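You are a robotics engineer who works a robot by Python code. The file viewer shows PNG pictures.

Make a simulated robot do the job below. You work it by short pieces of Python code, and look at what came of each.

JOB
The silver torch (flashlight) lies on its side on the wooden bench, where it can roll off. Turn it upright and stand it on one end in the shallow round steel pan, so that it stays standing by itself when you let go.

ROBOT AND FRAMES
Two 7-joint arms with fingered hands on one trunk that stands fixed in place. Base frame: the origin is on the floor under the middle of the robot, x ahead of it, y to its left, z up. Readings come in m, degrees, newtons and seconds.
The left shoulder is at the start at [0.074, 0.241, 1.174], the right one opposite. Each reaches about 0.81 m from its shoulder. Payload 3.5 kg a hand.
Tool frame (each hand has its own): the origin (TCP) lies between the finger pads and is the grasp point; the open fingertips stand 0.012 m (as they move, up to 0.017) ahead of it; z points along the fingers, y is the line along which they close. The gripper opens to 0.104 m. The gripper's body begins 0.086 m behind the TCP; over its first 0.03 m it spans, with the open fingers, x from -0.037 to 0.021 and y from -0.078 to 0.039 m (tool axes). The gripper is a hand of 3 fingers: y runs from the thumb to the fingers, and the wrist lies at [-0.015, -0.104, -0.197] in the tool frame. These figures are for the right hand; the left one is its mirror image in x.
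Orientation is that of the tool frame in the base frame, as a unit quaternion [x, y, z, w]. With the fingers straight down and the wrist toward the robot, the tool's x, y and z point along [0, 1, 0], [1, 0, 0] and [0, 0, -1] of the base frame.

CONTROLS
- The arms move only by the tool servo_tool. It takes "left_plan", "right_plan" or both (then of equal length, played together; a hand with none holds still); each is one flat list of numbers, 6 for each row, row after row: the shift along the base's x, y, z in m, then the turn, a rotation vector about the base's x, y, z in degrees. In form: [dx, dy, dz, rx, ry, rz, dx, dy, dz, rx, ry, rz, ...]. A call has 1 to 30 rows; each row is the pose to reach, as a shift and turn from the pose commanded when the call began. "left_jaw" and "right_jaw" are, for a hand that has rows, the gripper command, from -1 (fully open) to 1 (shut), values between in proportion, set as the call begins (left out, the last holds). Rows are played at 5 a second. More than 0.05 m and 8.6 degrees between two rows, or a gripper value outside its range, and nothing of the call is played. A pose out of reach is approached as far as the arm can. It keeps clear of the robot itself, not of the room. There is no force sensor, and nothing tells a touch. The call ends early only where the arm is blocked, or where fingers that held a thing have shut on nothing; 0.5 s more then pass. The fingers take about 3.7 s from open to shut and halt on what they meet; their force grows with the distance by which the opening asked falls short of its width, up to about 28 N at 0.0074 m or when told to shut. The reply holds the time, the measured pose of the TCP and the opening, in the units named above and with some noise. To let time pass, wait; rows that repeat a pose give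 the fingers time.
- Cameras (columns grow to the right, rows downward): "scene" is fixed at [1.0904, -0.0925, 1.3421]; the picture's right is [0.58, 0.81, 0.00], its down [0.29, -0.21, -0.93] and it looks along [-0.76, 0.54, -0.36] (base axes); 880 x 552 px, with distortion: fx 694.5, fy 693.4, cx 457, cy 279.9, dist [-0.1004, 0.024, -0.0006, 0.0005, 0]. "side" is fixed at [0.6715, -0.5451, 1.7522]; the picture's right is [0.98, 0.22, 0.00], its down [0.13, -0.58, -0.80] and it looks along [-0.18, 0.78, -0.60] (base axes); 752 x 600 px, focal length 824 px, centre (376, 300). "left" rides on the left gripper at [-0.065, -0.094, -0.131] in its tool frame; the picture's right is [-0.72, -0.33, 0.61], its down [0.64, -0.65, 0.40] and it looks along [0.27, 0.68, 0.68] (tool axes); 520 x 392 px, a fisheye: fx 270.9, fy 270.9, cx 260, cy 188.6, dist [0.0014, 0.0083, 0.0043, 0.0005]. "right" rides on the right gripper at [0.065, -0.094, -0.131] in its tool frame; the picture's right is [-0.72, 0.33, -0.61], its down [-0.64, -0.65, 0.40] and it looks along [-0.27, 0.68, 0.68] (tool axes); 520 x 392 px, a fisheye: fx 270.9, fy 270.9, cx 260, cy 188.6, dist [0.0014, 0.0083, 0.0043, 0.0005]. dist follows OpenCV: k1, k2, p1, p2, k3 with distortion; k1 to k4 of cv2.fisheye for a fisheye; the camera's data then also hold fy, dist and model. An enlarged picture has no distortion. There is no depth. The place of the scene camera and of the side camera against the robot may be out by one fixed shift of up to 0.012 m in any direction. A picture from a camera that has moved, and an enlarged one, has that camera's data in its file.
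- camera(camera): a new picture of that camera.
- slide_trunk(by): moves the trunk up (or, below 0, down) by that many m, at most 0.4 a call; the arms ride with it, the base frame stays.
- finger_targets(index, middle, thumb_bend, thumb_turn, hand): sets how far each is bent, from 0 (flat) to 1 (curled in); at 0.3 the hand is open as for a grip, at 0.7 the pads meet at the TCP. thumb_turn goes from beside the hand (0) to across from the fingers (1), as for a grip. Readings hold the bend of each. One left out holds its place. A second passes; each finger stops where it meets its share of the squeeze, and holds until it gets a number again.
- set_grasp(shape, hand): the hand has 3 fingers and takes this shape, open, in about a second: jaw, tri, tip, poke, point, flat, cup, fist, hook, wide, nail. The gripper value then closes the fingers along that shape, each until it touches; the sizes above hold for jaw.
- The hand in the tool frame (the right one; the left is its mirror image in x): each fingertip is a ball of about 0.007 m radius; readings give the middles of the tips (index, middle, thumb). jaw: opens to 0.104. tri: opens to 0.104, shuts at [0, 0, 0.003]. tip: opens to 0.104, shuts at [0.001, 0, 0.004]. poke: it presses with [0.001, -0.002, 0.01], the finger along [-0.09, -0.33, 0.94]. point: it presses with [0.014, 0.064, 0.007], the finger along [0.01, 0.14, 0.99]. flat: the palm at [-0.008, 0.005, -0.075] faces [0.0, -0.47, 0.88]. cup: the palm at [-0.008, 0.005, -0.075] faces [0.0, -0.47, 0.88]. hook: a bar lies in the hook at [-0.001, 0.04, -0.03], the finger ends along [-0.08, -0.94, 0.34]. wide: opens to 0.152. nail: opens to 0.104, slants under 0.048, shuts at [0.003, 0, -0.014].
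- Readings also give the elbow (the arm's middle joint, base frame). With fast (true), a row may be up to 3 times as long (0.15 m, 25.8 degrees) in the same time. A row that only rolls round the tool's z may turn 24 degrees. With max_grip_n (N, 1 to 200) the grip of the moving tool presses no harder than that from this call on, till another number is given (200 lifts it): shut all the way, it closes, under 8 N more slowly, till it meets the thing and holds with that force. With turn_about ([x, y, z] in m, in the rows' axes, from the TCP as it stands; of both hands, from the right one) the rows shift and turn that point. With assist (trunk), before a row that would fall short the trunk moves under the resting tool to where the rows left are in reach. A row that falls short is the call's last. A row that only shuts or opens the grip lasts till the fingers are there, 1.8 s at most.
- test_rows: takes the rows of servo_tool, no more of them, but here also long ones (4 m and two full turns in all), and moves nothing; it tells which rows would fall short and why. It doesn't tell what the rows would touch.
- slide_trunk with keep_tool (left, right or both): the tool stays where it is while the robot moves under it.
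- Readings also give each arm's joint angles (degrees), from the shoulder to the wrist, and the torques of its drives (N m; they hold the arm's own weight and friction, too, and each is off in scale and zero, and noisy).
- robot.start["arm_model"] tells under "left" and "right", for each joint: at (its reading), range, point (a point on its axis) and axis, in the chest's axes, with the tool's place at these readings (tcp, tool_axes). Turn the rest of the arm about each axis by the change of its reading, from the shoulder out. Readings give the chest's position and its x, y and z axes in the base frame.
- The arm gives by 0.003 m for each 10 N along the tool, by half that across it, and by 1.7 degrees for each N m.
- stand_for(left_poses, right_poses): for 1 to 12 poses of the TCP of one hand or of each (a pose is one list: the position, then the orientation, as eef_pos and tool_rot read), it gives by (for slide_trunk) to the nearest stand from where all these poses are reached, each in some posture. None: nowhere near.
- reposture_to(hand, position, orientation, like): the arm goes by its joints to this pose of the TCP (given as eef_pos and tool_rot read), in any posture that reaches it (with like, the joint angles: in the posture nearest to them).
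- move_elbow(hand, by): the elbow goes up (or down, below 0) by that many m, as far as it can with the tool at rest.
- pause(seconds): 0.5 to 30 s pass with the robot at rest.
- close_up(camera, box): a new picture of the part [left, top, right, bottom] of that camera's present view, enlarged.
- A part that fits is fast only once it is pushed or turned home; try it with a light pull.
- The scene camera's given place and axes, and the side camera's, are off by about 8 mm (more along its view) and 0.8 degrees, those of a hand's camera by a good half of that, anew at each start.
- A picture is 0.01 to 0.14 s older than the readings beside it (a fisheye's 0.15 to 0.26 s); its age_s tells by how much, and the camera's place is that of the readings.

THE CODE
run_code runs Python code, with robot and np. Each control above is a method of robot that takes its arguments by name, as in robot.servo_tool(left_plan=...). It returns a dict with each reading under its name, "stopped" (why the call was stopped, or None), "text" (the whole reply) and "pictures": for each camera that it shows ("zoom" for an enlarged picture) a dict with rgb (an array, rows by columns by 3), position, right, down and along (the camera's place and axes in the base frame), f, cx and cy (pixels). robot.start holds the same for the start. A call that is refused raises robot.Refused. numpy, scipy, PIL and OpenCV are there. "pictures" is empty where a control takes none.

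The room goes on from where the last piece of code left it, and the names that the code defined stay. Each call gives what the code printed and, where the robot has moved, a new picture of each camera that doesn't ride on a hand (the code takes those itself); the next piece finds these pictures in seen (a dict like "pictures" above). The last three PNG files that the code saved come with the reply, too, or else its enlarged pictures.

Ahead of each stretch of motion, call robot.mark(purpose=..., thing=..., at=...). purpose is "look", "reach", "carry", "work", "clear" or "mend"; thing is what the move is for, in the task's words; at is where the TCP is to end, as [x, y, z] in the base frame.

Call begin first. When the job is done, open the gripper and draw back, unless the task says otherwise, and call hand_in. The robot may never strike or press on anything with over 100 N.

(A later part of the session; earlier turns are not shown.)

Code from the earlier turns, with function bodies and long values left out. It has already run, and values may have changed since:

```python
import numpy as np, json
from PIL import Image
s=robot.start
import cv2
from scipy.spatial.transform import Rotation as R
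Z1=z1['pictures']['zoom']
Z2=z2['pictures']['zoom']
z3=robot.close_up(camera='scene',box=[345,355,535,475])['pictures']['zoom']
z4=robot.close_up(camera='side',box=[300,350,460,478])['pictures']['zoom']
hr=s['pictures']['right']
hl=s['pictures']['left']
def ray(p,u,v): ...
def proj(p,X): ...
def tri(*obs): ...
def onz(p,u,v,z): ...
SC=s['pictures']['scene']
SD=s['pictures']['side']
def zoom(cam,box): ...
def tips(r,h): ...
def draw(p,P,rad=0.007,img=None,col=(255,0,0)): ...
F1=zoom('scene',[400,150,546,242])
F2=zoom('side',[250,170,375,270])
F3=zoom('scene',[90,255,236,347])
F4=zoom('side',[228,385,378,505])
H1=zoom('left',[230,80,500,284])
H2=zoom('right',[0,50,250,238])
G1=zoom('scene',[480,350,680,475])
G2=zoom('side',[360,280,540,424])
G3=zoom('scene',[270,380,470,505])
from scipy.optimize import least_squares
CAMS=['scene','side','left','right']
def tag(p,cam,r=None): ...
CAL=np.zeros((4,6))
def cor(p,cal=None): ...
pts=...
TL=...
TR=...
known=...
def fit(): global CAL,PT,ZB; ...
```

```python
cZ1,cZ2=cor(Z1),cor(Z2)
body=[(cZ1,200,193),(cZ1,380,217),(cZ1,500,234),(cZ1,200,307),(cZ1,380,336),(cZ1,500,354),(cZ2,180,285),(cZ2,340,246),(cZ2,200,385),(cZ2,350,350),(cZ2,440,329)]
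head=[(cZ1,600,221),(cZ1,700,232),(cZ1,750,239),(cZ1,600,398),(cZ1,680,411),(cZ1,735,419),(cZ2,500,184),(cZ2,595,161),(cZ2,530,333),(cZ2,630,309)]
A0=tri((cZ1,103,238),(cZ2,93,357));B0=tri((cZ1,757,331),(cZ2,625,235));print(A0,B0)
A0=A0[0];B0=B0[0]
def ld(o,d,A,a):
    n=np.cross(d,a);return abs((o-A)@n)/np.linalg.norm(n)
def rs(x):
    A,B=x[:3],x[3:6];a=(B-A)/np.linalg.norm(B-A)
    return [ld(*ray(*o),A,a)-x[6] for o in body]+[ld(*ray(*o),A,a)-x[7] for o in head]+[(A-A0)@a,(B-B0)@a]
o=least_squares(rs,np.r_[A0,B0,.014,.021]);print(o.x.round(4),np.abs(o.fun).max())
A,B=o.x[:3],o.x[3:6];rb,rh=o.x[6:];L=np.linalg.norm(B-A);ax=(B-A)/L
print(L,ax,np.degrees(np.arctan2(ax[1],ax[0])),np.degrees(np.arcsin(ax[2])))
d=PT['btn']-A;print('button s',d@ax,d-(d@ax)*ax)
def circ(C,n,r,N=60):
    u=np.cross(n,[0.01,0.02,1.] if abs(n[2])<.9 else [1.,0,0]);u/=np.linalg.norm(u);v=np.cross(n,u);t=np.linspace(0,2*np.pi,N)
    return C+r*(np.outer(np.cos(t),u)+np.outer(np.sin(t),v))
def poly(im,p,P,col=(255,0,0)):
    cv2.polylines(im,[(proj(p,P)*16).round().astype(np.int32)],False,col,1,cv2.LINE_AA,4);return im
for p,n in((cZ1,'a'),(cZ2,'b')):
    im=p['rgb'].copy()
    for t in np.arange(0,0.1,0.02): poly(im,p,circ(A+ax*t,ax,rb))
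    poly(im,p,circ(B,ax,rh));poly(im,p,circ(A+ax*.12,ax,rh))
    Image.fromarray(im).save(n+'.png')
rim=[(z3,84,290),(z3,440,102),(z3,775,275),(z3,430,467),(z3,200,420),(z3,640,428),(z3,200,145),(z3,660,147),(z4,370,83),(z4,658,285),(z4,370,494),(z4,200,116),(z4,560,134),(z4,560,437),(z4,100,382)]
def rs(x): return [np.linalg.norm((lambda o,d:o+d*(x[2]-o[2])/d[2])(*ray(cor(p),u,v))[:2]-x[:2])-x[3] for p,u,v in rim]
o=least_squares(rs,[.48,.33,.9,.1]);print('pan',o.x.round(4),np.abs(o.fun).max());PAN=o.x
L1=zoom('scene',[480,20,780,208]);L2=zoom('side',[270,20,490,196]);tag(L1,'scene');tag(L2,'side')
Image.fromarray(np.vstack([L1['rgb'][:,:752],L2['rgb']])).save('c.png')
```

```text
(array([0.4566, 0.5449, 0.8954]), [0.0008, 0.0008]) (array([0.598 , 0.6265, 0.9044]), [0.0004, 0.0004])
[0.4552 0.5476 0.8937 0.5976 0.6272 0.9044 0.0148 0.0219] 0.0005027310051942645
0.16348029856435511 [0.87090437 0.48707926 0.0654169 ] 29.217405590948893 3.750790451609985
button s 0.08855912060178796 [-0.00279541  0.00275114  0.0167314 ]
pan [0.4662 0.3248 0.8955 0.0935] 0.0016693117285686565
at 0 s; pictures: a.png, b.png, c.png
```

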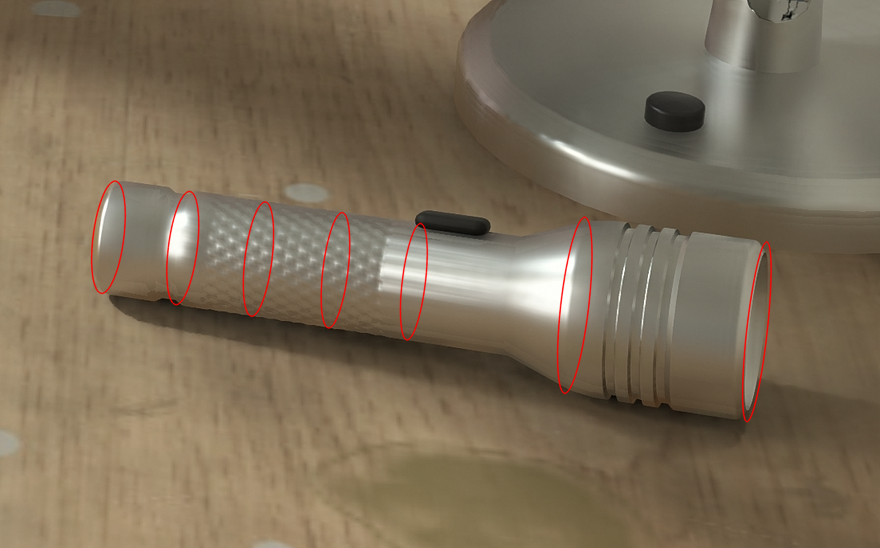

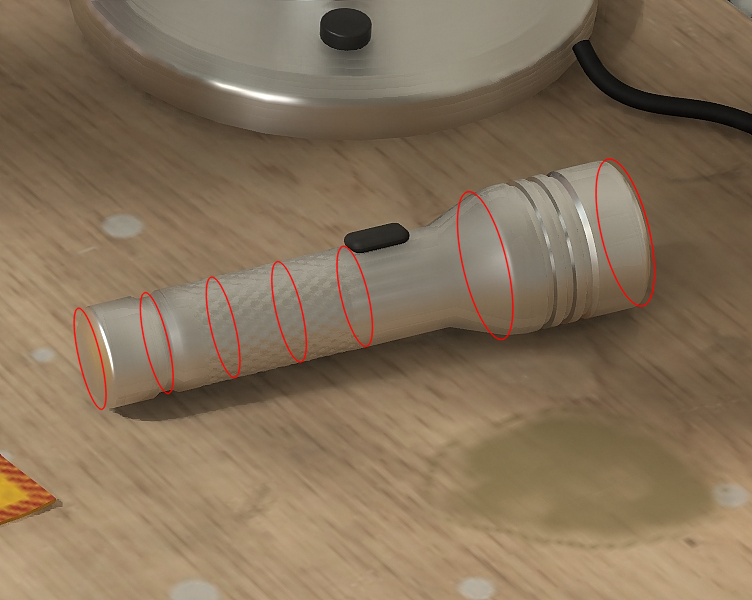

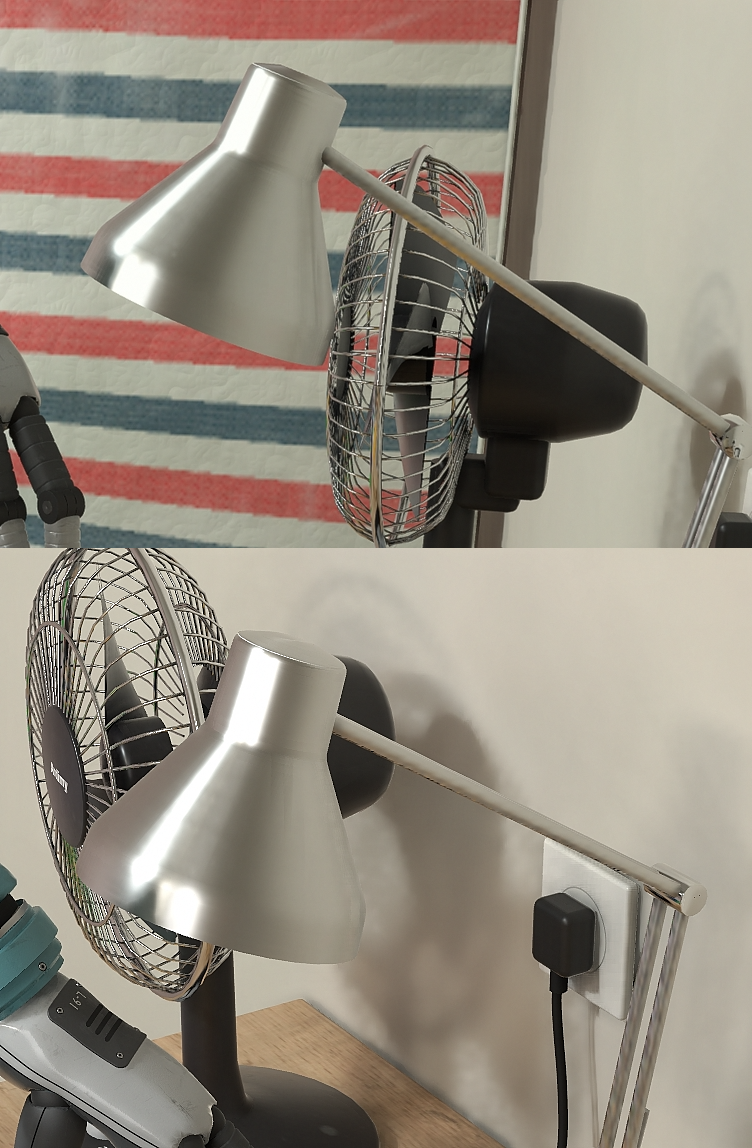

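```python
cL1,cL2=cor(L1),cor(L2)
print('shade top',tri((cL1,298,80),(cL2,291,650-548)),'neck',tri((cL1,326,155),(cL2,334,722-548)),'rim mid',tri((cL1,203,314),(cL2,221,905-548)))
print('lamp base',onz(cZ2,330,137,ZB),onz(cZ2,520,103,ZB),onz(cZ1,600,205,ZB),onz(cZ1,850,252,ZB))
yaw=np.arctan2(ax[1],ax[0]);pit=np.radians(3.5)
ax=np.array([np.cos(yaw)*np.cos(pit),np.sin(yaw)*np.cos(pit),np.sin(pit)])
lat=np.array([-np.sin(yaw),np.cos(yaw),0]);up=np.cross(ax,lat)
def grasp(sg,th,sgn,phi=0):
    y=sgn*lat;z=-up*np.cos(np.radians(th))-ax*np.sin(np.radians(th))
    Rg=R.from_rotvec(ax*np.radians(phi))*R.from_matrix(np.stack([np.cross(y,z),y,z],1))
    return A+ax*sg-Rg.apply([0,0,0.005]),Rg
def place(Pg,Rg,psi):
    Q=R.from_rotvec([0,0,np.radians(psi)-yaw-np.pi])*R.from_rotvec(lat*(np.pi/2+pit))
    return np.array([PAN[0],PAN[1],ZB+.003])+Q.apply(Pg-B),Q*Rg
def pose(P,Rr): return [float(v) for v in np.r_[P,Rr.as_quat()]]
W=np.array([0.015,-0.104,-0.197]);SH=np.array([0.074,0.241,1.174])
for sgn in(1,-1):
  for th in(0,10,20,30):
    Pg,Rg=grasp(.062,th,sgn);w=Pg+Rg.apply(W)
    print(sgn,th,w.round(3),round(np.linalg.norm(w-SH),3),robot.stand_for(left_poses=[pose(Pg,Rg)])['text'])
P0=np.array(s['left_eef_pos']);R0=R.from_quat(s['left_tool_rot'])
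Pg,Rg=grasp(.062,10,1)
t=robot.test_rows(left_plan=[float(v) for v in np.r_[Pg-P0,np.degrees((Rg*R0.inv()).as_rotvec())]]);print(t)
```

```text
shade top (array([0.3608, 0.6402, 1.3225]), [0.0003, 0.0003]) neck (array([0.3785, 0.6456, 1.2885]), [0.0005, 0.0005]) rim mid (array([0.332 , 0.6124, 1.2093]), [0.0012, 0.0012])
lamp base [0.5019 0.6895 0.8808] [0.5563 0.7206 0.8808] [0.5006 0.6904 0.8808] [0.5575 0.7231 0.8808]
1 0 [0.536 0.474 1.098] 0.523 by: -0.2
1 10 [0.567 0.491 1.1  ] 0.558 by: -0.2
1 20 [0.598 0.508 1.095] 0.593 by: -0.2
1 30 [0.627 0.524 1.085] 0.628 by: None
-1 0 [0.461 0.67  1.1  ] 0.582 by: -0.2
-1 10 [0.491 0.687 1.096] 0.616 by: None
-1 20 [0.521 0.704 1.087] 0.649 by: None
-1 30 [0.549 0.719 1.072] 0.682 by: None
{'stopped': None, 'text': 'every row is in reach\nleft fingertips at the last pose, as now bent (base frame): [[0.486, 0.632, 0.899], [0.471, 0.625, 0.9], [0.538, 0.527, 0.9]]', 'every row is in reach': '', 'left fingertips at the last pose, as now bent (base frame)': [[0.486, 0.632, 0.899], [0.471, 0.625, 0.9], [0.538, 0.527, 0.9]], 'pictures': {}}
at 0 s; pictures: scene, side
```

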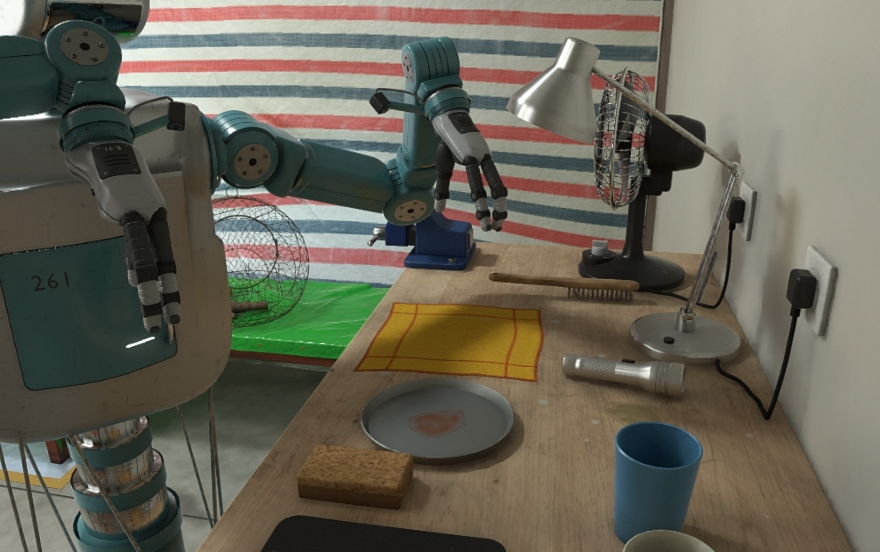

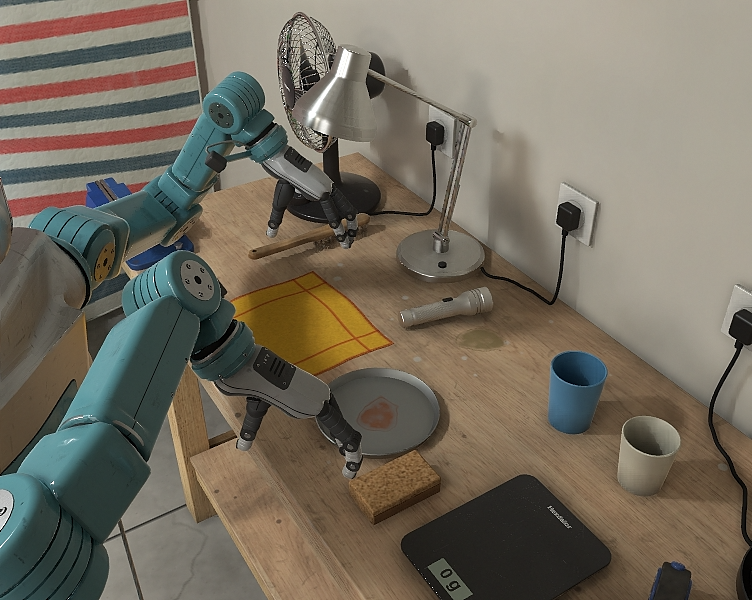

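```python
M=s['arm_model']['left'];q0=np.array(M['at']);LIM=np.array(M['range']);JP=np.array(M['point']);JA=np.array(M['axis']);JA/=np.linalg.norm(JA,axis=1)[:,None]
CP=np.array(s['chest position']);CA=np.array(s['chest axes']).T
def fk(q):
    Q=np.eye(3);t=np.zeros(3);P=[]
    for i in range(7):
        P.append(CP+CA@(Q@JP[i]+t))
        Qi=R.from_rotvec(JA[i]*np.radians(q[i]-q0[i])).as_matrix()
        t=t+Q@(JP[i]-Qi@JP[i]);Q=Q@Qi
    return CP+CA@(Q@M['tcp']+t),R.from_matrix(CA@Q@np.array(M['tool_axes']).T),np.array(P)
def ik(P,Rr,qi,w=0.0002):
    def f(q):
        p,r,_=fk(q);return np.r_[(p-P)*10,(r*Rr.inv()).as_rotvec()*2,(q-qi)*w]
    o=least_squares(f,np.clip(qi,LIM[:,0]+1.01,LIM[:,1]-1.01),bounds=(LIM[:,0]+1,LIM[:,1]-1),max_nfev=40)
    return o.x,np.linalg.norm(o.fun[:6])
print(fk(q0)[0],fk(q0)[2].round(3))
def lin(Pa,Ra,Pb,Rb,n):
    rv=(Rb*Ra.inv()).as_rotvec();return [(Pa+(Pb-Pa)*t,R.from_rotvec(rv*t)*Ra) for t in np.linspace(0,1,n+1)[1:]]
def follow(path,q):
    out=[]
    for P,Rr in path:
        q,e=ik(P,Rr,q);out.append((q,e))
    return out
for sgn,th in((1,5),(1,12),(-1,-5)):
    Pg,Rg=grasp(.062,th,sgn)
    o=follow(lin(P0,R0,Pg,Rg,10),q0);qg=o[-1][0]
    print('grasp',sgn,th,qg.round(0),round(max(e for _,e in o),3),'elbow',fk(qg)[2][3].round(3))
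    for psi in(90,120,270,300,330,350):
        Pp,Rp=place(Pg,Rg,psi)
        o=follow(lin(Pg,Rg,Pp,Rp,10),qg);q=o[-1][0]
        print('   ',psi,q.round(0),round(max(e for _,e in o),3),round(o[-1][1],3),'elbow',fk(q)[2][3].round(3),'wrist',fk(q)[2][5].round(3))
```

```text
[0.33118761 0.46084296 1.09661312] [[0.075 0.173 1.174]
 [0.075 0.24  1.174]
 [0.066 0.323 1.137]
 [0.064 0.525 1.071]
 [0.122 0.528 1.145]
 [0.227 0.476 1.294]
 [0.26  0.476 1.25 ]]
grasp 1 5 [-65. 136.  33.  56.  97. -82. 125.] 0.0 elbow [0.3   0.439 1.214]
    90 [ -65.  146.   42.  125.   27. -114.   51.] 0.738 0.738 elbow [0.331 0.393 1.227] wrist [0.361 0.18  1.047]
    120 [ -65.  146.   49.  110.   52. -114.   55.] 1.143 1.143 elbow [0.331 0.391 1.231] wrist [0.437 0.183 1.077]
    270 [ -65.  120.   48.   68.  163. -109.  142.] 1.078 1.078 elbow [0.244 0.49  1.203] wrist [0.506 0.51  1.106]
    300 [-65.  97.  56.  92. 163. -79. 162.] 0.953 0.953 elbow [0.136 0.537 1.175] wrist [0.403 0.529 1.092]
    330 [ -5.  58.   7.  96. 155. -66. 171.] 0.313 0.0 elbow [0.066 0.499 1.016] wrist [0.343 0.516 0.983]
    350 [-25.  58.  16. 115. 163. -36. 160.] 0.001 0.0 elbow [0.012 0.5   1.03 ] wrist [0.285 0.463 0.983]
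grasp 1 12 [-65. 146.  12.  46. 121. -78. 112.] 0.06 elbow [0.326 0.404 1.218]
    90 [ -65.  146.   39.  125.   23. -114.   46.] 0.889 0.877 elbow [0.331 0.394 1.226] wrist [0.358 0.189 1.037]
    120 [ -65.  146.   47.  111.   48. -114.   50.] 1.287 1.287 elbow [0.332 0.392 1.228] wrist [0.433 0.187 1.066]
    270 [ -65.  120.   47.   69.  163. -110.  137.] 1.254 1.254 elbow [0.241 0.492 1.202] wrist [0.501 0.513 1.102]
    300 [-65.  95.  56.  93. 163. -79. 158.] 1.135 1.135 elbow [0.128 0.539 1.173] wrist [0.395 0.531 1.089]
    330 [ -2.  54.   6.  93. 156. -70. 165.] 0.494 0.0 elbow [0.069 0.485 0.995] wrist [0.345 0.515 0.958]
    350 [-19.  50.  14. 111. 159. -42. 156.] 0.162 0.0 elbow [0.01  0.475 0.994] wrist [0.287 0.463 0.958]
grasp -1 -5 [ 59.  56. -12.  39.  80. -93. -95.] 0.0 elbow [0.228 0.486 1.084]
    90 [ 113.    7. -146.   78.  113. -114. -100.] 0.608 0.608 elbow [0.373 0.26  1.224] wrist [0.526 0.122 1.035]
    120 [ 111.   12. -146.   65.  131. -114.  -91.] 0.99 0.99 elbow [0.371 0.288 1.215] wrist [0.578 0.186 1.057]
    270 [ 10.  36.  23.  92. 114. -73.  15.] 0.0 0.0 elbow [0.106 0.425 0.936] wrist [0.362 0.527 0.988]
    300 [ -7.  21.  31. 119.  88. -46.  35.] 0.0 0.0 elbow [0.022 0.363 0.902] wrist [0.275 0.448 0.988]
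    330 [ -1. -19.  36. 137.  44. -48.  41.] 0.0 0.0 elbow [0.049 0.158 0.884] wrist [0.239 0.335 0.988]
    350 [ -9. -22.  15. 140. -12. -29.  83.] 0.0 0.0 elbow [0.015 0.135 0.897] wrist [0.249 0.257 0.988]
at 0 s; pictures: none, as the robot has not moved
```

```python
for sgn,th in((1,-20),(1,-35),(-1,-12),(-1,-25)):
    Pg,Rg=grasp(.062,th,sgn)
    o=follow(lin(P0,R0,Pg,Rg,8),q0);qg=o[-1][0]
    print('grasp',sgn,th,qg.round(0),round(max(e for _,e in o),3),'elbow',fk(qg)[2][3].round(3),'wrist',fk(qg)[2][5].round(3))
    for psi in((90,120,270,300,330) if sgn>0 else (240,255,270,285)):
        Pp,Rp=place(Pg,Rg,psi)
        o=follow(lin(Pg,Rg,Pp,Rp,6),qg);q=o[-1][0]
        print('   ',psi,q.round(0),round(max(e for _,e in o),3),round(o[-1][1],3),'elbow',fk(q)[2][3].round(3),'wrist',fk(q)[2][5].round(3))
```

```text
grasp 1 -20 [  38.   42.   -8.   87.   -2. -110.  114.] 0.0 elbow [0.212 0.439 0.991] wrist [0.478 0.441 1.077]
    90 [  34.   21.  -38.  125.  -48. -114.  -21.] 0.0 0.0 elbow [0.217 0.33  0.922] wrist [0.362 0.141 1.069]
    120 [  39.   -2.  -22.   97.  -76. -114.  -21.] 0.0 0.0 elbow [0.25  0.218 0.928] wrist [0.468 0.113 1.069]
    270 [ 101.   52. -118.   54.  163. -114.  157.] 0.254 0.254 elbow [0.279 0.464 1.168] wrist [0.542 0.502 1.082]
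    300 [ 86.  71. -94.  72. 163. -93. 171.] 0.125 0.125 elbow [0.198 0.516 1.143] wrist [0.465 0.539 1.064]
    330 [ 135.   97. -146.  108.  163.  -50.  171.] 0.428 0.428 elbow [0.07  0.542 1.141] wrist [0.333 0.505 1.051]
grasp 1 -35 [ 27.  30.   7.  97. -21. -98. 113.] 0.0 elbow [0.184 0.395 0.937] wrist [0.44  0.419 1.046]
    90 [  33.   14.  -25.  129.  -39. -114.  -23.] 0.0 0.0 elbow [0.218 0.303 0.915] wrist [0.362 0.169 1.114]
    120 [  40.   -5.  -15.  105.  -70. -114.  -19.] 0.0 0.0 elbow [0.253 0.206 0.931] wrist [0.454 0.137 1.114]
    270 [ 120.   11.  146.   62. -140. -114.  117.] 0.229 0.229 elbow [0.356 0.315 1.258] wrist [0.546 0.473 1.126]
    300 [ 121.   10.  136.   77. -118. -114.  125.] 0.0 0.0 elbow [0.353 0.315 1.267] wrist [0.478 0.512 1.114]
    330 [ 121.    0.  124.  104.  -92. -114.  127.] 0.0 0.0 elbow [0.36  0.265 1.274] wrist [0.383 0.493 1.114]
grasp -1 -12 [ 45.  58.  -3.  54.  84. -87. -93.] 0.0 elbow [0.193 0.496 1.061] wrist [0.424 0.65  1.096]
    240 [  41.   39.    5.   60.  112. -106.   -0.] 0.0 0.0 elbow [0.224 0.431 0.991] wrist [0.476 0.55  1.012]
    255 [ 24.  41.  13.  78. 115. -88.   8.] 0.0 0.0 elbow [0.16  0.444 0.967] wrist [0.417 0.545 1.013]
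    270 [  9.  39.  22.  95. 111. -72.  16.] 0.0 0.0 elbow [0.103 0.44  0.948] wrist [0.362 0.525 1.013]
    285 [ -1.  33.  29. 110.  99. -59.  27.] 0.0 0.0 elbow [0.058 0.416 0.927] wrist [0.313 0.491 1.013]
grasp -1 -25 [ 24.  59.  12.  71.  86. -74. -94.] 0.0 elbow [0.141 0.501 1.035] wrist [0.386 0.628 1.082]
    240 [  40.   45.    0.   69.  111. -100.   -3.] 0.0 0.0 elbow [0.21  0.452 1.005] wrist [0.47  0.541 1.057]
    255 [ 23.  48.   9.  86. 111. -83.   7.] 0.0 0.0 elbow [0.151 0.468 0.989] wrist [0.414 0.534 1.057]
    270 [  8.  46.  20. 101. 104. -69.  18.] 0.0 0.0 elbow [0.099 0.465 0.972] wrist [0.362 0.514 1.057]
    285 [ -1.  39.  29. 115.  88. -61.  34.] 0.0 0.0 elbow [0.063 0.439 0.946] wrist [0.316 0.48  1.057]
at 0 s; pictures: none, as the robot has not moved
```

```python
cSC,cSD=cor(SC),cor(SD)
V1=cor(tag(zoom('scene',[345,160,525,272]),'scene'));V2=cor(tag(zoom('side',[60,150,230,286]),'side'))
SHC=np.array([0.332,0.6124,1.2093]);SHT=np.array([0.3608,0.6402,1.3225]);sha=(SHT-SHC)/np.linalg.norm(SHT-SHC)
rings=[circ(SHC+sha*h,sha,r,40) for h,r in((0,.066),(.02,.062),(.045,.047),(.075,.03),(.12,.026))]
SHP=np.vstack(rings);print('rim low',rings[0][rings[0][:,2].argmin()])
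ims=[]
for p in(cL1,cL2):
    im=p['rgb'].copy()
    for g in rings:poly(im,p,g)
    ims.append(im[:,:752])
Image.fromarray(np.vstack(ims)).save('a.png')
Image.fromarray(np.vstack([V1['rgb'][:,:752],V2['rgb']])).save('b.png')
J=fk(q0)[2]
Image.fromarray(np.vstack([draw(cSC,J[[3,5]],.05)[:,:752],draw(cSD,J[[3,5]],.05)])).save('c.png')
print('bench edge',onz(cSC,200,548,ZB),onz(cSC,400,275,ZB),'vise foot',onz(cSC,405,267,ZB),onz(cSC,467,271,ZB),onz(cSC,475,250,ZB),'brush',tri((cSC,492,277),(cSD,252,254)),'fan',tri((cSC,625,68),(cSD,300,13)))
```

```text
rim low [0.37820979 0.6540775  1.18730816]
bench edge [0.5242 0.0154 0.8808] [-0.029   0.5672  0.8808] vise foot [-0.0648  0.6004  0.8808] [0.0266 0.6893 0.8808] [-0.0758  0.7853  0.8808] brush (array([0.1516, 0.6552, 0.9136]), [0.0017, 0.0017]) fan (array([0.1794, 0.9366, 1.2754]), [0.0011, 0.0011])
at 0 s; pictures: a.png, b.png, c.png
```

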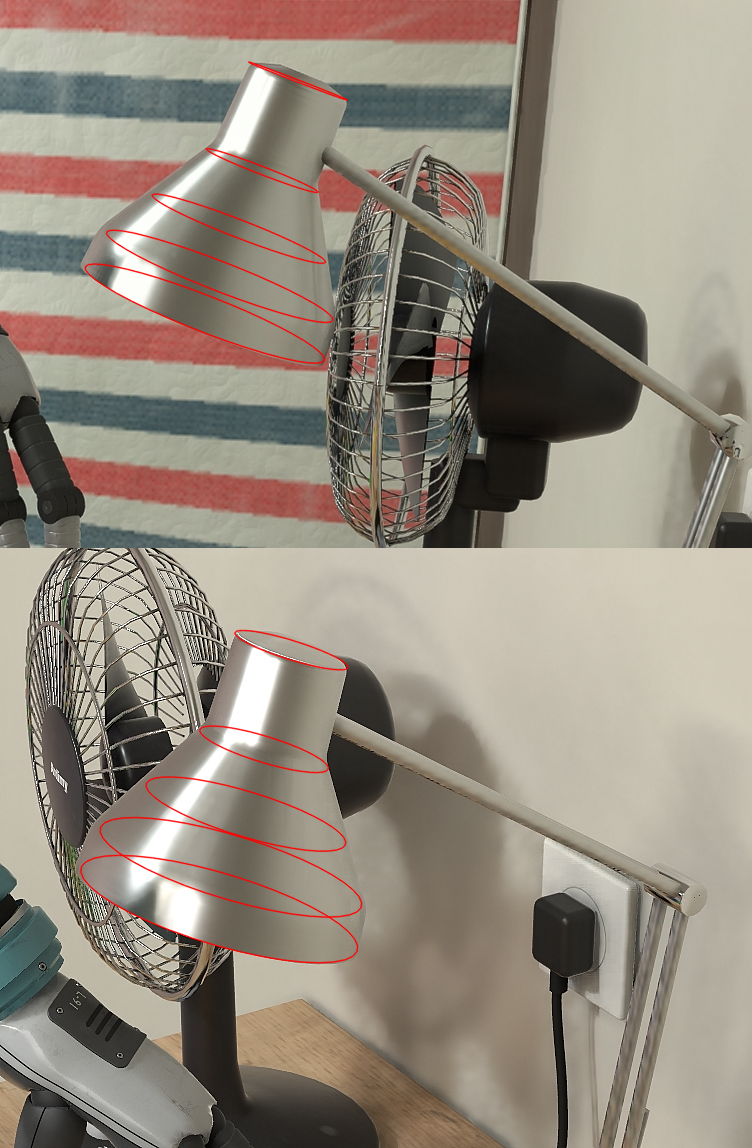

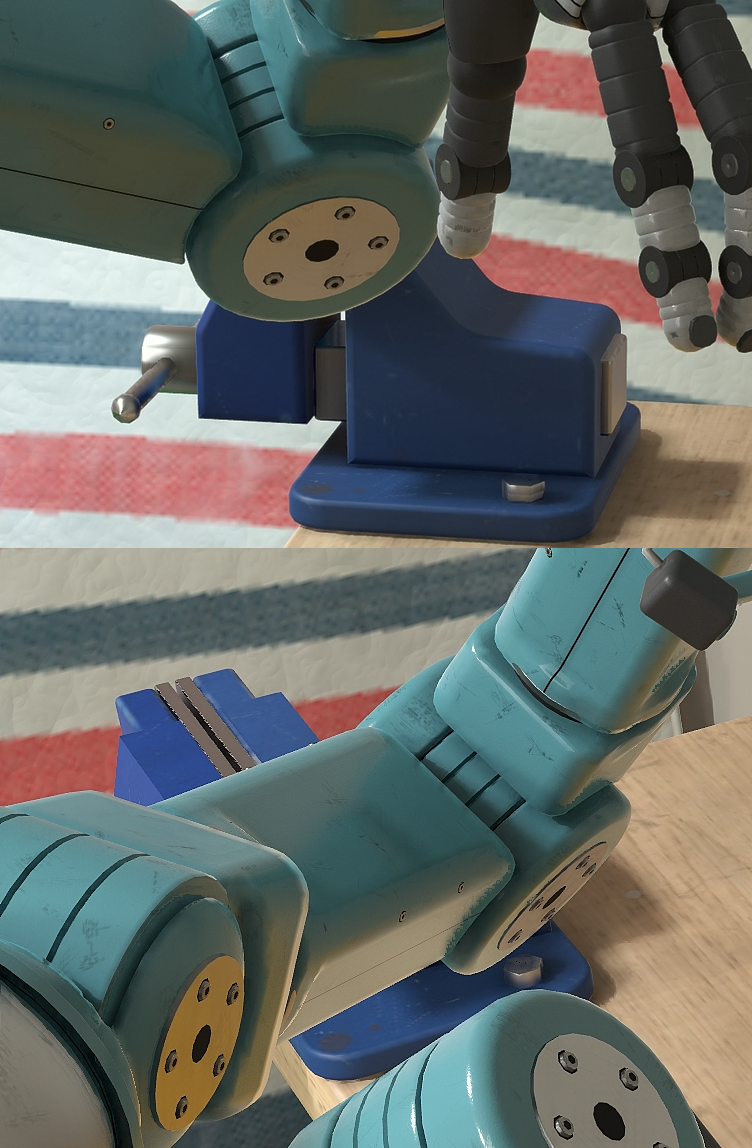

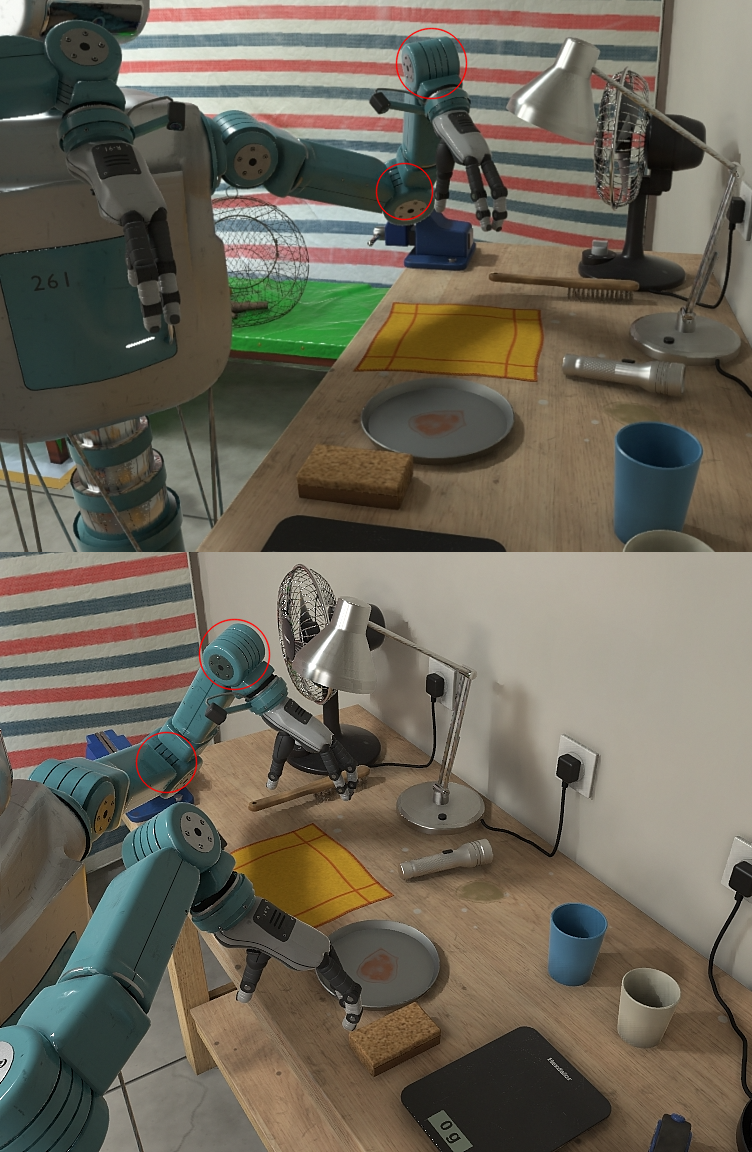

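```python
from math import comb
def bez(C,t):
    n=len(C)-1;return sum(comb(n,i)*t**i*(1-t)**(n-i)*np.array(c) for i,c in enumerate(C))
def segd(P,a,b):
    t=np.clip((P-a)@(b-a)/((b-a)@(b-a)),0,1);return np.linalg.norm(P-a-np.outer(t,b-a),axis=1).min()
LAMP=np.vstack([SHP,np.linspace([.3785,.6456,1.2885],PT['ljoint'],20),np.linspace(PT['ljoint'],[.489,.772,.9],20)])
def sm(t): t=np.clip(t,0,1);return t*t*(3-2*t)
def report(path,q,half=.045):
    for i,((P,Rr),(q,e)) in enumerate(zip(path,follow(path,q))):
        J=fk(q)[2];T=P+Rr.apply([[-.006,half,.007],[.011,half,.007],[0,-half,.006]])
        print(i,P.round(3),'w',J[5].round(3),'el',J[3].round(2),'lamp %.3f'%(min(segd(LAMP,J[3],J[5]),segd(LAMP,J[5],P+Rr.apply([0,0,-.08])))-.05),'tip-torch %.3f'%(segd(T,A,B)-.022),'tipz %.3f'%(T[:,2].min()-.007-ZB),q.round(0),round(e,3))
def rows(path,Pc,Rc): return [float(v) for P,Rr in path for v in np.r_[P-Pc,np.degrees((Rr*Rc.inv()).as_rotvec())]]
A=np.array([0.4555,0.547,0.8952]);B=A+ax*.1635
Pg,Rg=grasp(.070,-25,-1);print(Pg,Rg.as_quat())
Ppre=Pg-ax*.028+np.array([0,0,.020])
C=[P0,P0+[.03,-.035,-.08],Ppre-ax*.10+[0,0,.012],Ppre]
N=16;rv=(Rg*R0.inv()).as_rotvec()
ts=[.5*t+.5*sm(t) for t in np.linspace(0,1,N+1)[1:]]
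path1=[(bez(C,t),R.from_rotvec(rv*t)*R0) for t in ts]
report(path1+[(Pg,Rg)],q0)
print(robot.test_rows(left_plan=rows(path1+[(Pg,Rg)],P0,R0))['text'])
print('vise handle',onz(V1,125,408,.935))
```

```text
[0.51439796 0.57994044 0.90386748] [ 0.93789652  0.24445588  0.23819537 -0.06208388]
0 [0.334 0.457 1.088] w [0.228 0.473 1.284] el [0.06 0.52 1.06] lamp 0.043 tip-torch 0.195 tipz 0.193 [  -5.   64.   62.  130.   83. -106.   15.] 0.0
1 [0.339 0.454 1.076] w [0.231 0.471 1.272] el [0.06 0.52 1.06] lamp 0.047 tip-torch 0.186 tipz 0.182 [  -6.   62.   61.  131.   82. -104.   11.] 0.0
2 [0.344 0.453 1.063] w [0.235 0.471 1.257] el [0.06 0.51 1.05] lamp 0.049 tip-torch 0.175 tipz 0.168 [  -7.   60.   59.  131.   80. -101.    7.] 0.0
3 [0.351 0.453 1.048] w [0.24  0.473 1.241] el [0.05 0.51 1.04] lamp 0.049 tip-torch 0.162 tipz 0.152 [ -7.  58.  57. 131.  78. -98.   1.] 0.0
4 [0.359 0.456 1.031] w [0.245 0.479 1.223] el [0.05 0.5  1.03] lamp 0.046 tip-torch 0.147 tipz 0.135 [ -8.  56.  55. 130.  77. -95.  -6.] 0.0
5 [0.368 0.463 1.014] w [0.252 0.487 1.205] el [0.04 0.5  1.02] lamp 0.040 tip-torch 0.131 tipz 0.118 [ -9.  54.  53. 128.  76. -92. -13.] 0.0
6 [0.378 0.471 0.998] w [0.261 0.498 1.186] el [0.04 0.5  1.01] lamp 0.035 tip-torch 0.113 tipz 0.101 [-10.  53.  51. 125.  75. -88. -22.] 0.0
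7 [0.389 0.482 0.982] w [0.27  0.512 1.169] el [0.04 0.49 1.01] lamp 0.033 tip-torch 0.095 tipz 0.085 [-10.  53.  48. 121.  75. -85. -30.] 0.0
8 [0.401 0.494 0.967] w [0.282 0.527 1.153] el [0.04 0.49 1.01] lamp 0.035 tip-torch 0.077 tipz 0.070 [ -9.  53.  46. 117.  76. -81. -39.] 0.0
9 [0.414 0.507 0.954] w [0.294 0.544 1.139] el [0.05 0.49 1.01] lamp 0.043 tip-torch 0.061 tipz 0.058 [ -8.  54.  43. 111.  78. -79. -48.] 0.0
10 [0.428 0.52  0.944] w [0.307 0.56  1.127] el [0.06 0.5  1.01] lamp 0.052 tip-torch 0.048 tipz 0.048 [ -5.  55.  39. 105.  80. -77. -57.] 0.0
11 [0.442 0.533 0.935] w [0.32  0.575 1.118] el [0.07 0.5  1.02] lamp 0.058 tip-torch 0.034 tipz 0.040 [ -2.  56.  35.  99.  82. -75. -65.] 0.0
12 [0.456 0.544 0.929] w [0.334 0.589 1.111] el [0.08 0.5  1.02] lamp 0.055 tip-torch 0.028 tipz 0.034 [  2.  58.  31.  94.  84. -75. -72.] 0.0
13 [0.469 0.553 0.925] w [0.347 0.601 1.107] el [0.1  0.51 1.03] lamp 0.049 tip-torch 0.027 tipz 0.030 [  7.  59.  26.  88.  86. -75. -79.] 0.0
14 [0.481 0.561 0.923] w [0.359 0.611 1.104] el [0.11 0.51 1.03] lamp 0.044 tip-torch 0.027 tipz 0.027 [ 12.  60.  22.  83.  87. -75. -85.] 0.0
15 [0.49  0.566 0.922] w [0.368 0.618 1.103] el [0.12 0.51 1.04] lamp 0.041 tip-torch 0.026 tipz 0.025 [ 16.  60.  18.  79.  87. -75. -89.] 0.0
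16 [0.514 0.58  0.904] w [0.393 0.632 1.084] el [0.15 0.5  1.04] lamp 0.054 tip-torch 0.023 tipz 0.007 [ 27.  58.  10.  68.  85. -76. -95.] 0.0
every row is in reach
left fingertips at the last pose, as now bent (base frame): [[0.539, 0.528, 0.898], [0.553, 0.535, 0.906], [0.487, 0.633, 0.902]]
vise handle [-0.0928  0.5382  0.935 ]
at 0 s; pictures: scene, side
```

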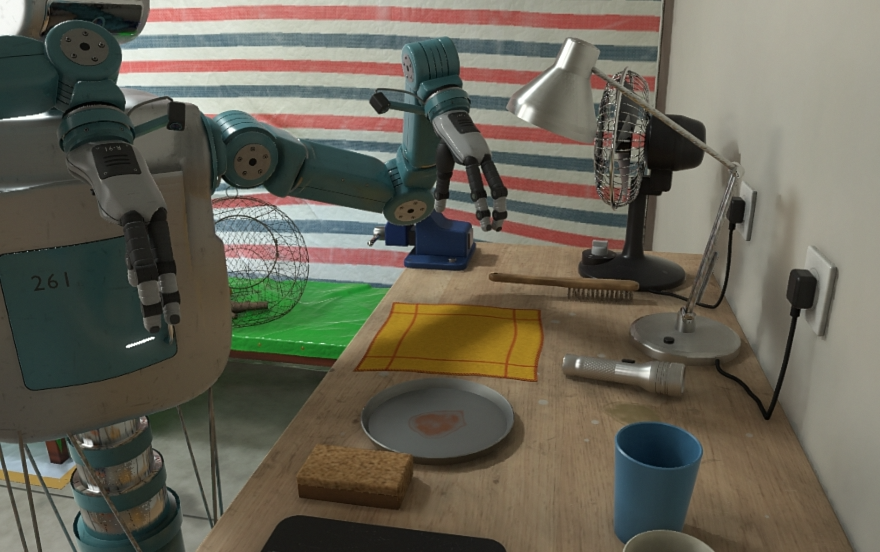

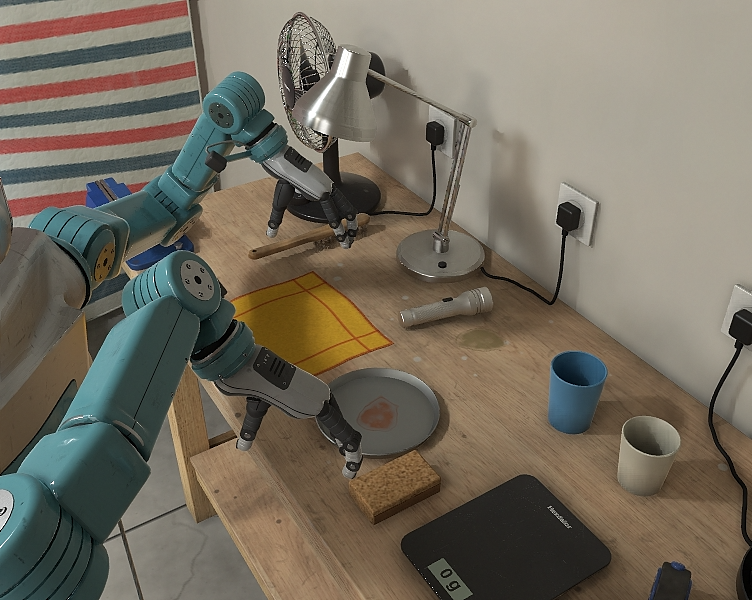

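```python
C=[P0,P0+[.03,-.05,-.10],Ppre-ax*.10+[0,0,.008],Ppre]
path1=[(bez(C,t),R.from_rotvec(rv*t)*R0) for t in ts]
def show(r,h='left'): print(r['stopped'],r['t'],{k[len(h)+1:]:v for k,v in r.items() if k.startswith(h+'_')},r.get('chest position'))
robot.mark(purpose='reach',thing='silver torch',at=[float(v) for v in Pg])
r=robot.servo_tool(left_plan=rows(path1,P0,R0),left_jaw=-0.4);show(r)
Pc,Rc=path1[-1]
h=tag(robot.camera(camera='left')['pictures']['left'],'left',r)
a=tag(zoom('scene',[510,280,730,418]),'scene');b=tag(zoom('side',[360,240,510,360]),'side')
def over(p,r,A,ax):
    p=cor(p);im=draw(p,tips(r,'left'))
    for t,rr in((0.003,rb),(.07,rb),(.161,rh)):poly(im,p,circ(A+ax*t,ax,rr),(0,255,0))
    return im
Image.fromarray(over(a,r,A,ax)).save('a.png');Image.fromarray(over(b,r,A,ax)).save('b.png');Image.fromarray(over(h,r,A,ax)).resize((1040,784),Image.LANCZOS).save('c.png')
```

```text
None 3.6 {'eef_pos': [0.4905, 0.5669, 0.9209], 'tool_rot': [0.938, 0.243, 0.239, -0.061], 'width': 0.0746, 'shape': 'jaw', 'bend': [0.42, 0.42, 0.41, 0.99], 'fingertips': [[-0.0059, 0.0425, 0.0034], [0.0109, 0.0431, 0.0039], [-0.0002, -0.0444, 0.0026]], 'joint angles': [14.8, 63.2, 15.6, 78.6, 91.5, -72.3, -89.5], 'joint torques': [6.66, 11.67, 7.15, 3.06, 0.55, 0.39, 0.09], 'elbow': [0.1138, 0.5129, 1.0503]} [0.055, 0.0, 1.1771]
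at 4 s; pictures: scene, side, a.png, b.png, c.png
```

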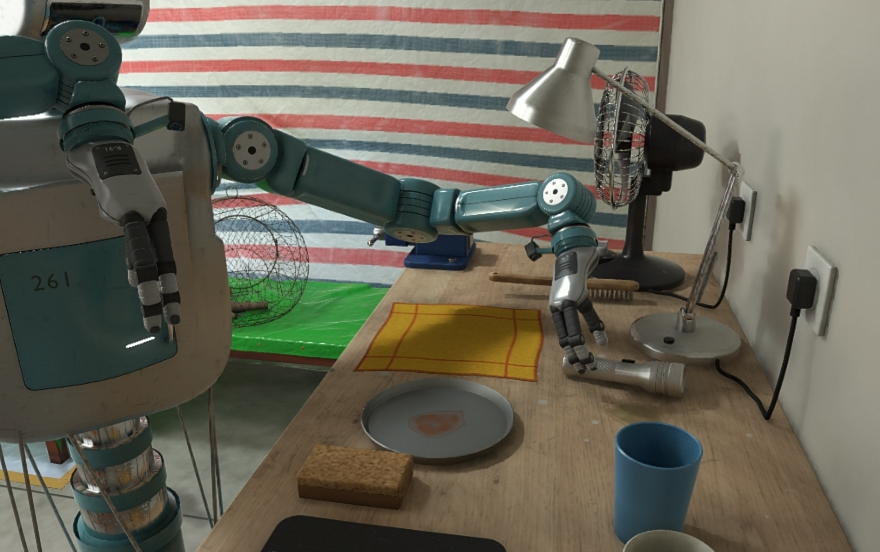

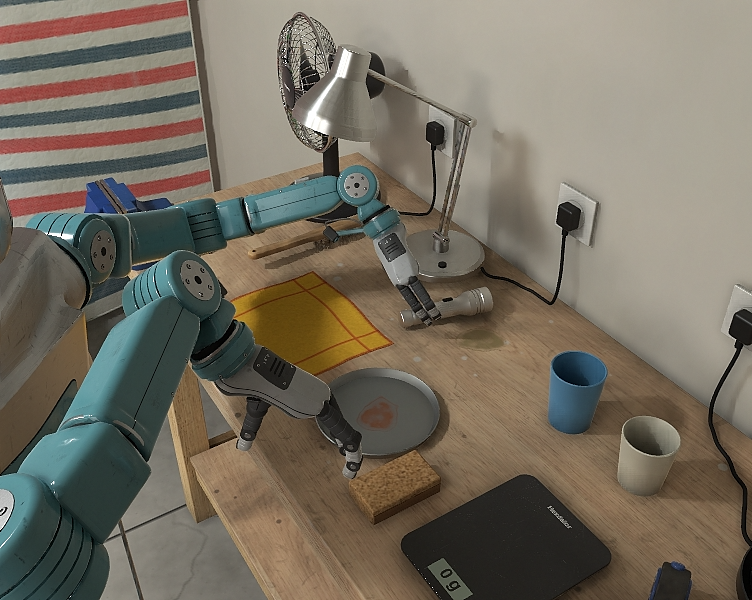

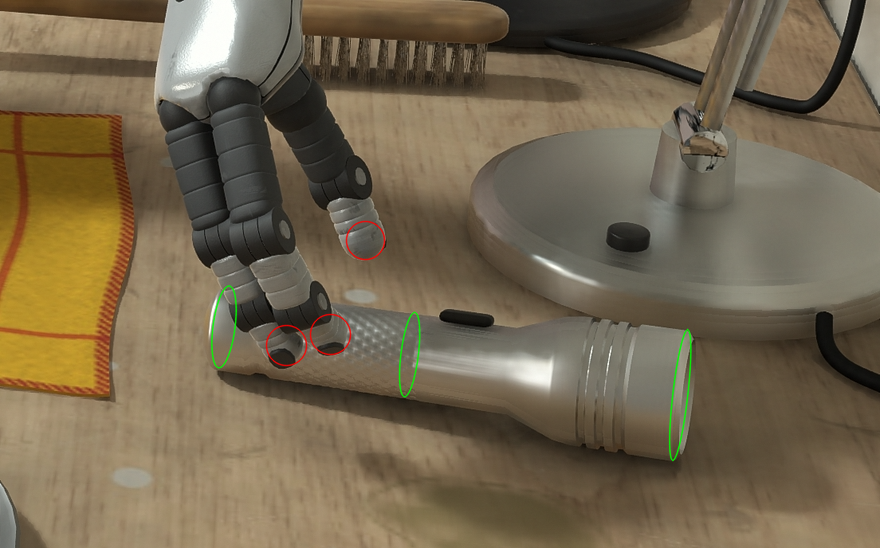

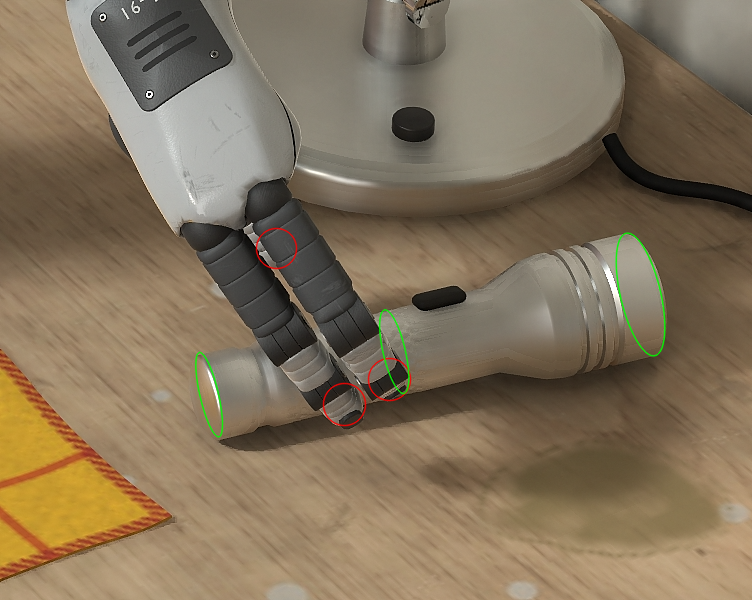

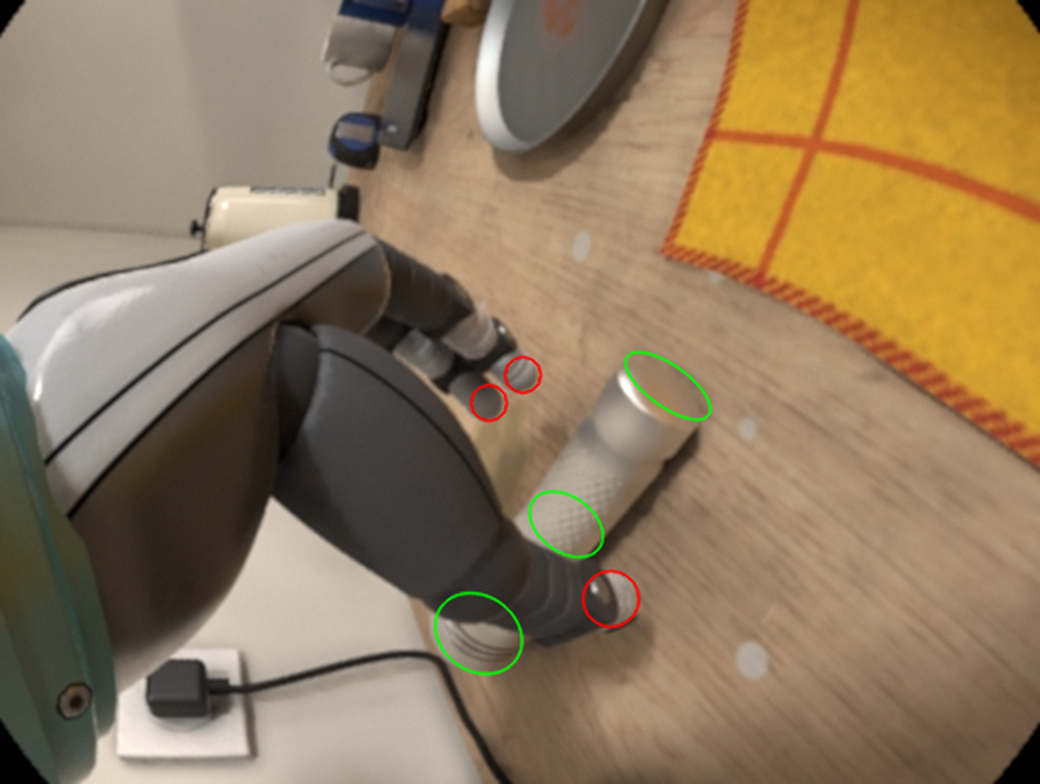

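```python
Pg=Pg+[0,0,-.002]
p2=[(Pc+(Pg-Pc)*t,Rg) for t in(.25,.6,.88,1)]
robot.mark(purpose='reach',thing='silver torch',at=[float(v) for v in Pg])
r=robot.servo_tool(left_plan=rows(p2,Pc,Rc),left_jaw=0.1);show(r);Pc,Rc=p2[-1]
if r['stopped'] is None:
    r=robot.servo_tool(left_plan=[0.]*6,left_jaw=1);show(r)
h=tag(robot.camera(camera='left')['pictures']['left'],'left',r)
a=tag(zoom('scene',[540,300,710,407]),'scene');b=tag(zoom('side',[380,250,505,350]),'side')
Image.fromarray(over(a,r,A,ax)).save('a.png');Image.fromarray(over(b,r,A,ax)).save('b.png');Image.fromarray(over(h,r,A,ax)).resize((1040,784),Image.LANCZOS).save('c.png')
```

```text
None 4.9 {'eef_pos': [0.5149, 0.5811, 0.9014], 'tool_rot': [0.938, 0.244, 0.239, -0.062], 'width': 0.0446, 'shape': 'jaw', 'bend': [0.53, 0.53, 0.54, 1.0], 'fingertips': [[-0.0058, 0.0297, 0.0039], [0.0107, 0.0299, 0.0039], [0.0008, -0.0305, 0.0027]], 'joint angles': [27.0, 60.6, 5.9, 67.6, 89.5, -72.4, -95.5], 'joint torques': [7.87, 11.3, 6.79, 3.55, 0.55, 0.48, 0.13], 'elbow': [0.1475, 0.5054, 1.045]} [0.0548, 0.0, 1.1771]
None 6.6 {'eef_pos': [0.5149, 0.5816, 0.9015], 'tool_rot': [0.938, 0.244, 0.239, -0.062], 'width': 0.0217, 'shape': 'jaw', 'bend': [0.62, 0.61, 0.61, 1.0], 'fingertips': [[-0.0076, 0.0178, 0.0041], [0.0109, 0.0187, 0.0033], [-0.0002, -0.0179, 0.003]], 'joint angles': [26.9, 60.7, 6.0, 67.6, 89.5, -72.3, -95.5], 'joint torques': [8.36, 10.93, 6.31, 3.41, 0.8, 0.44, 0.11], 'elbow': [0.1475, 0.5054, 1.045]} [0.0549, 0.0001, 1.1771]
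at 7 s; pictures: scene, side, a.png, b.png, c.png
```

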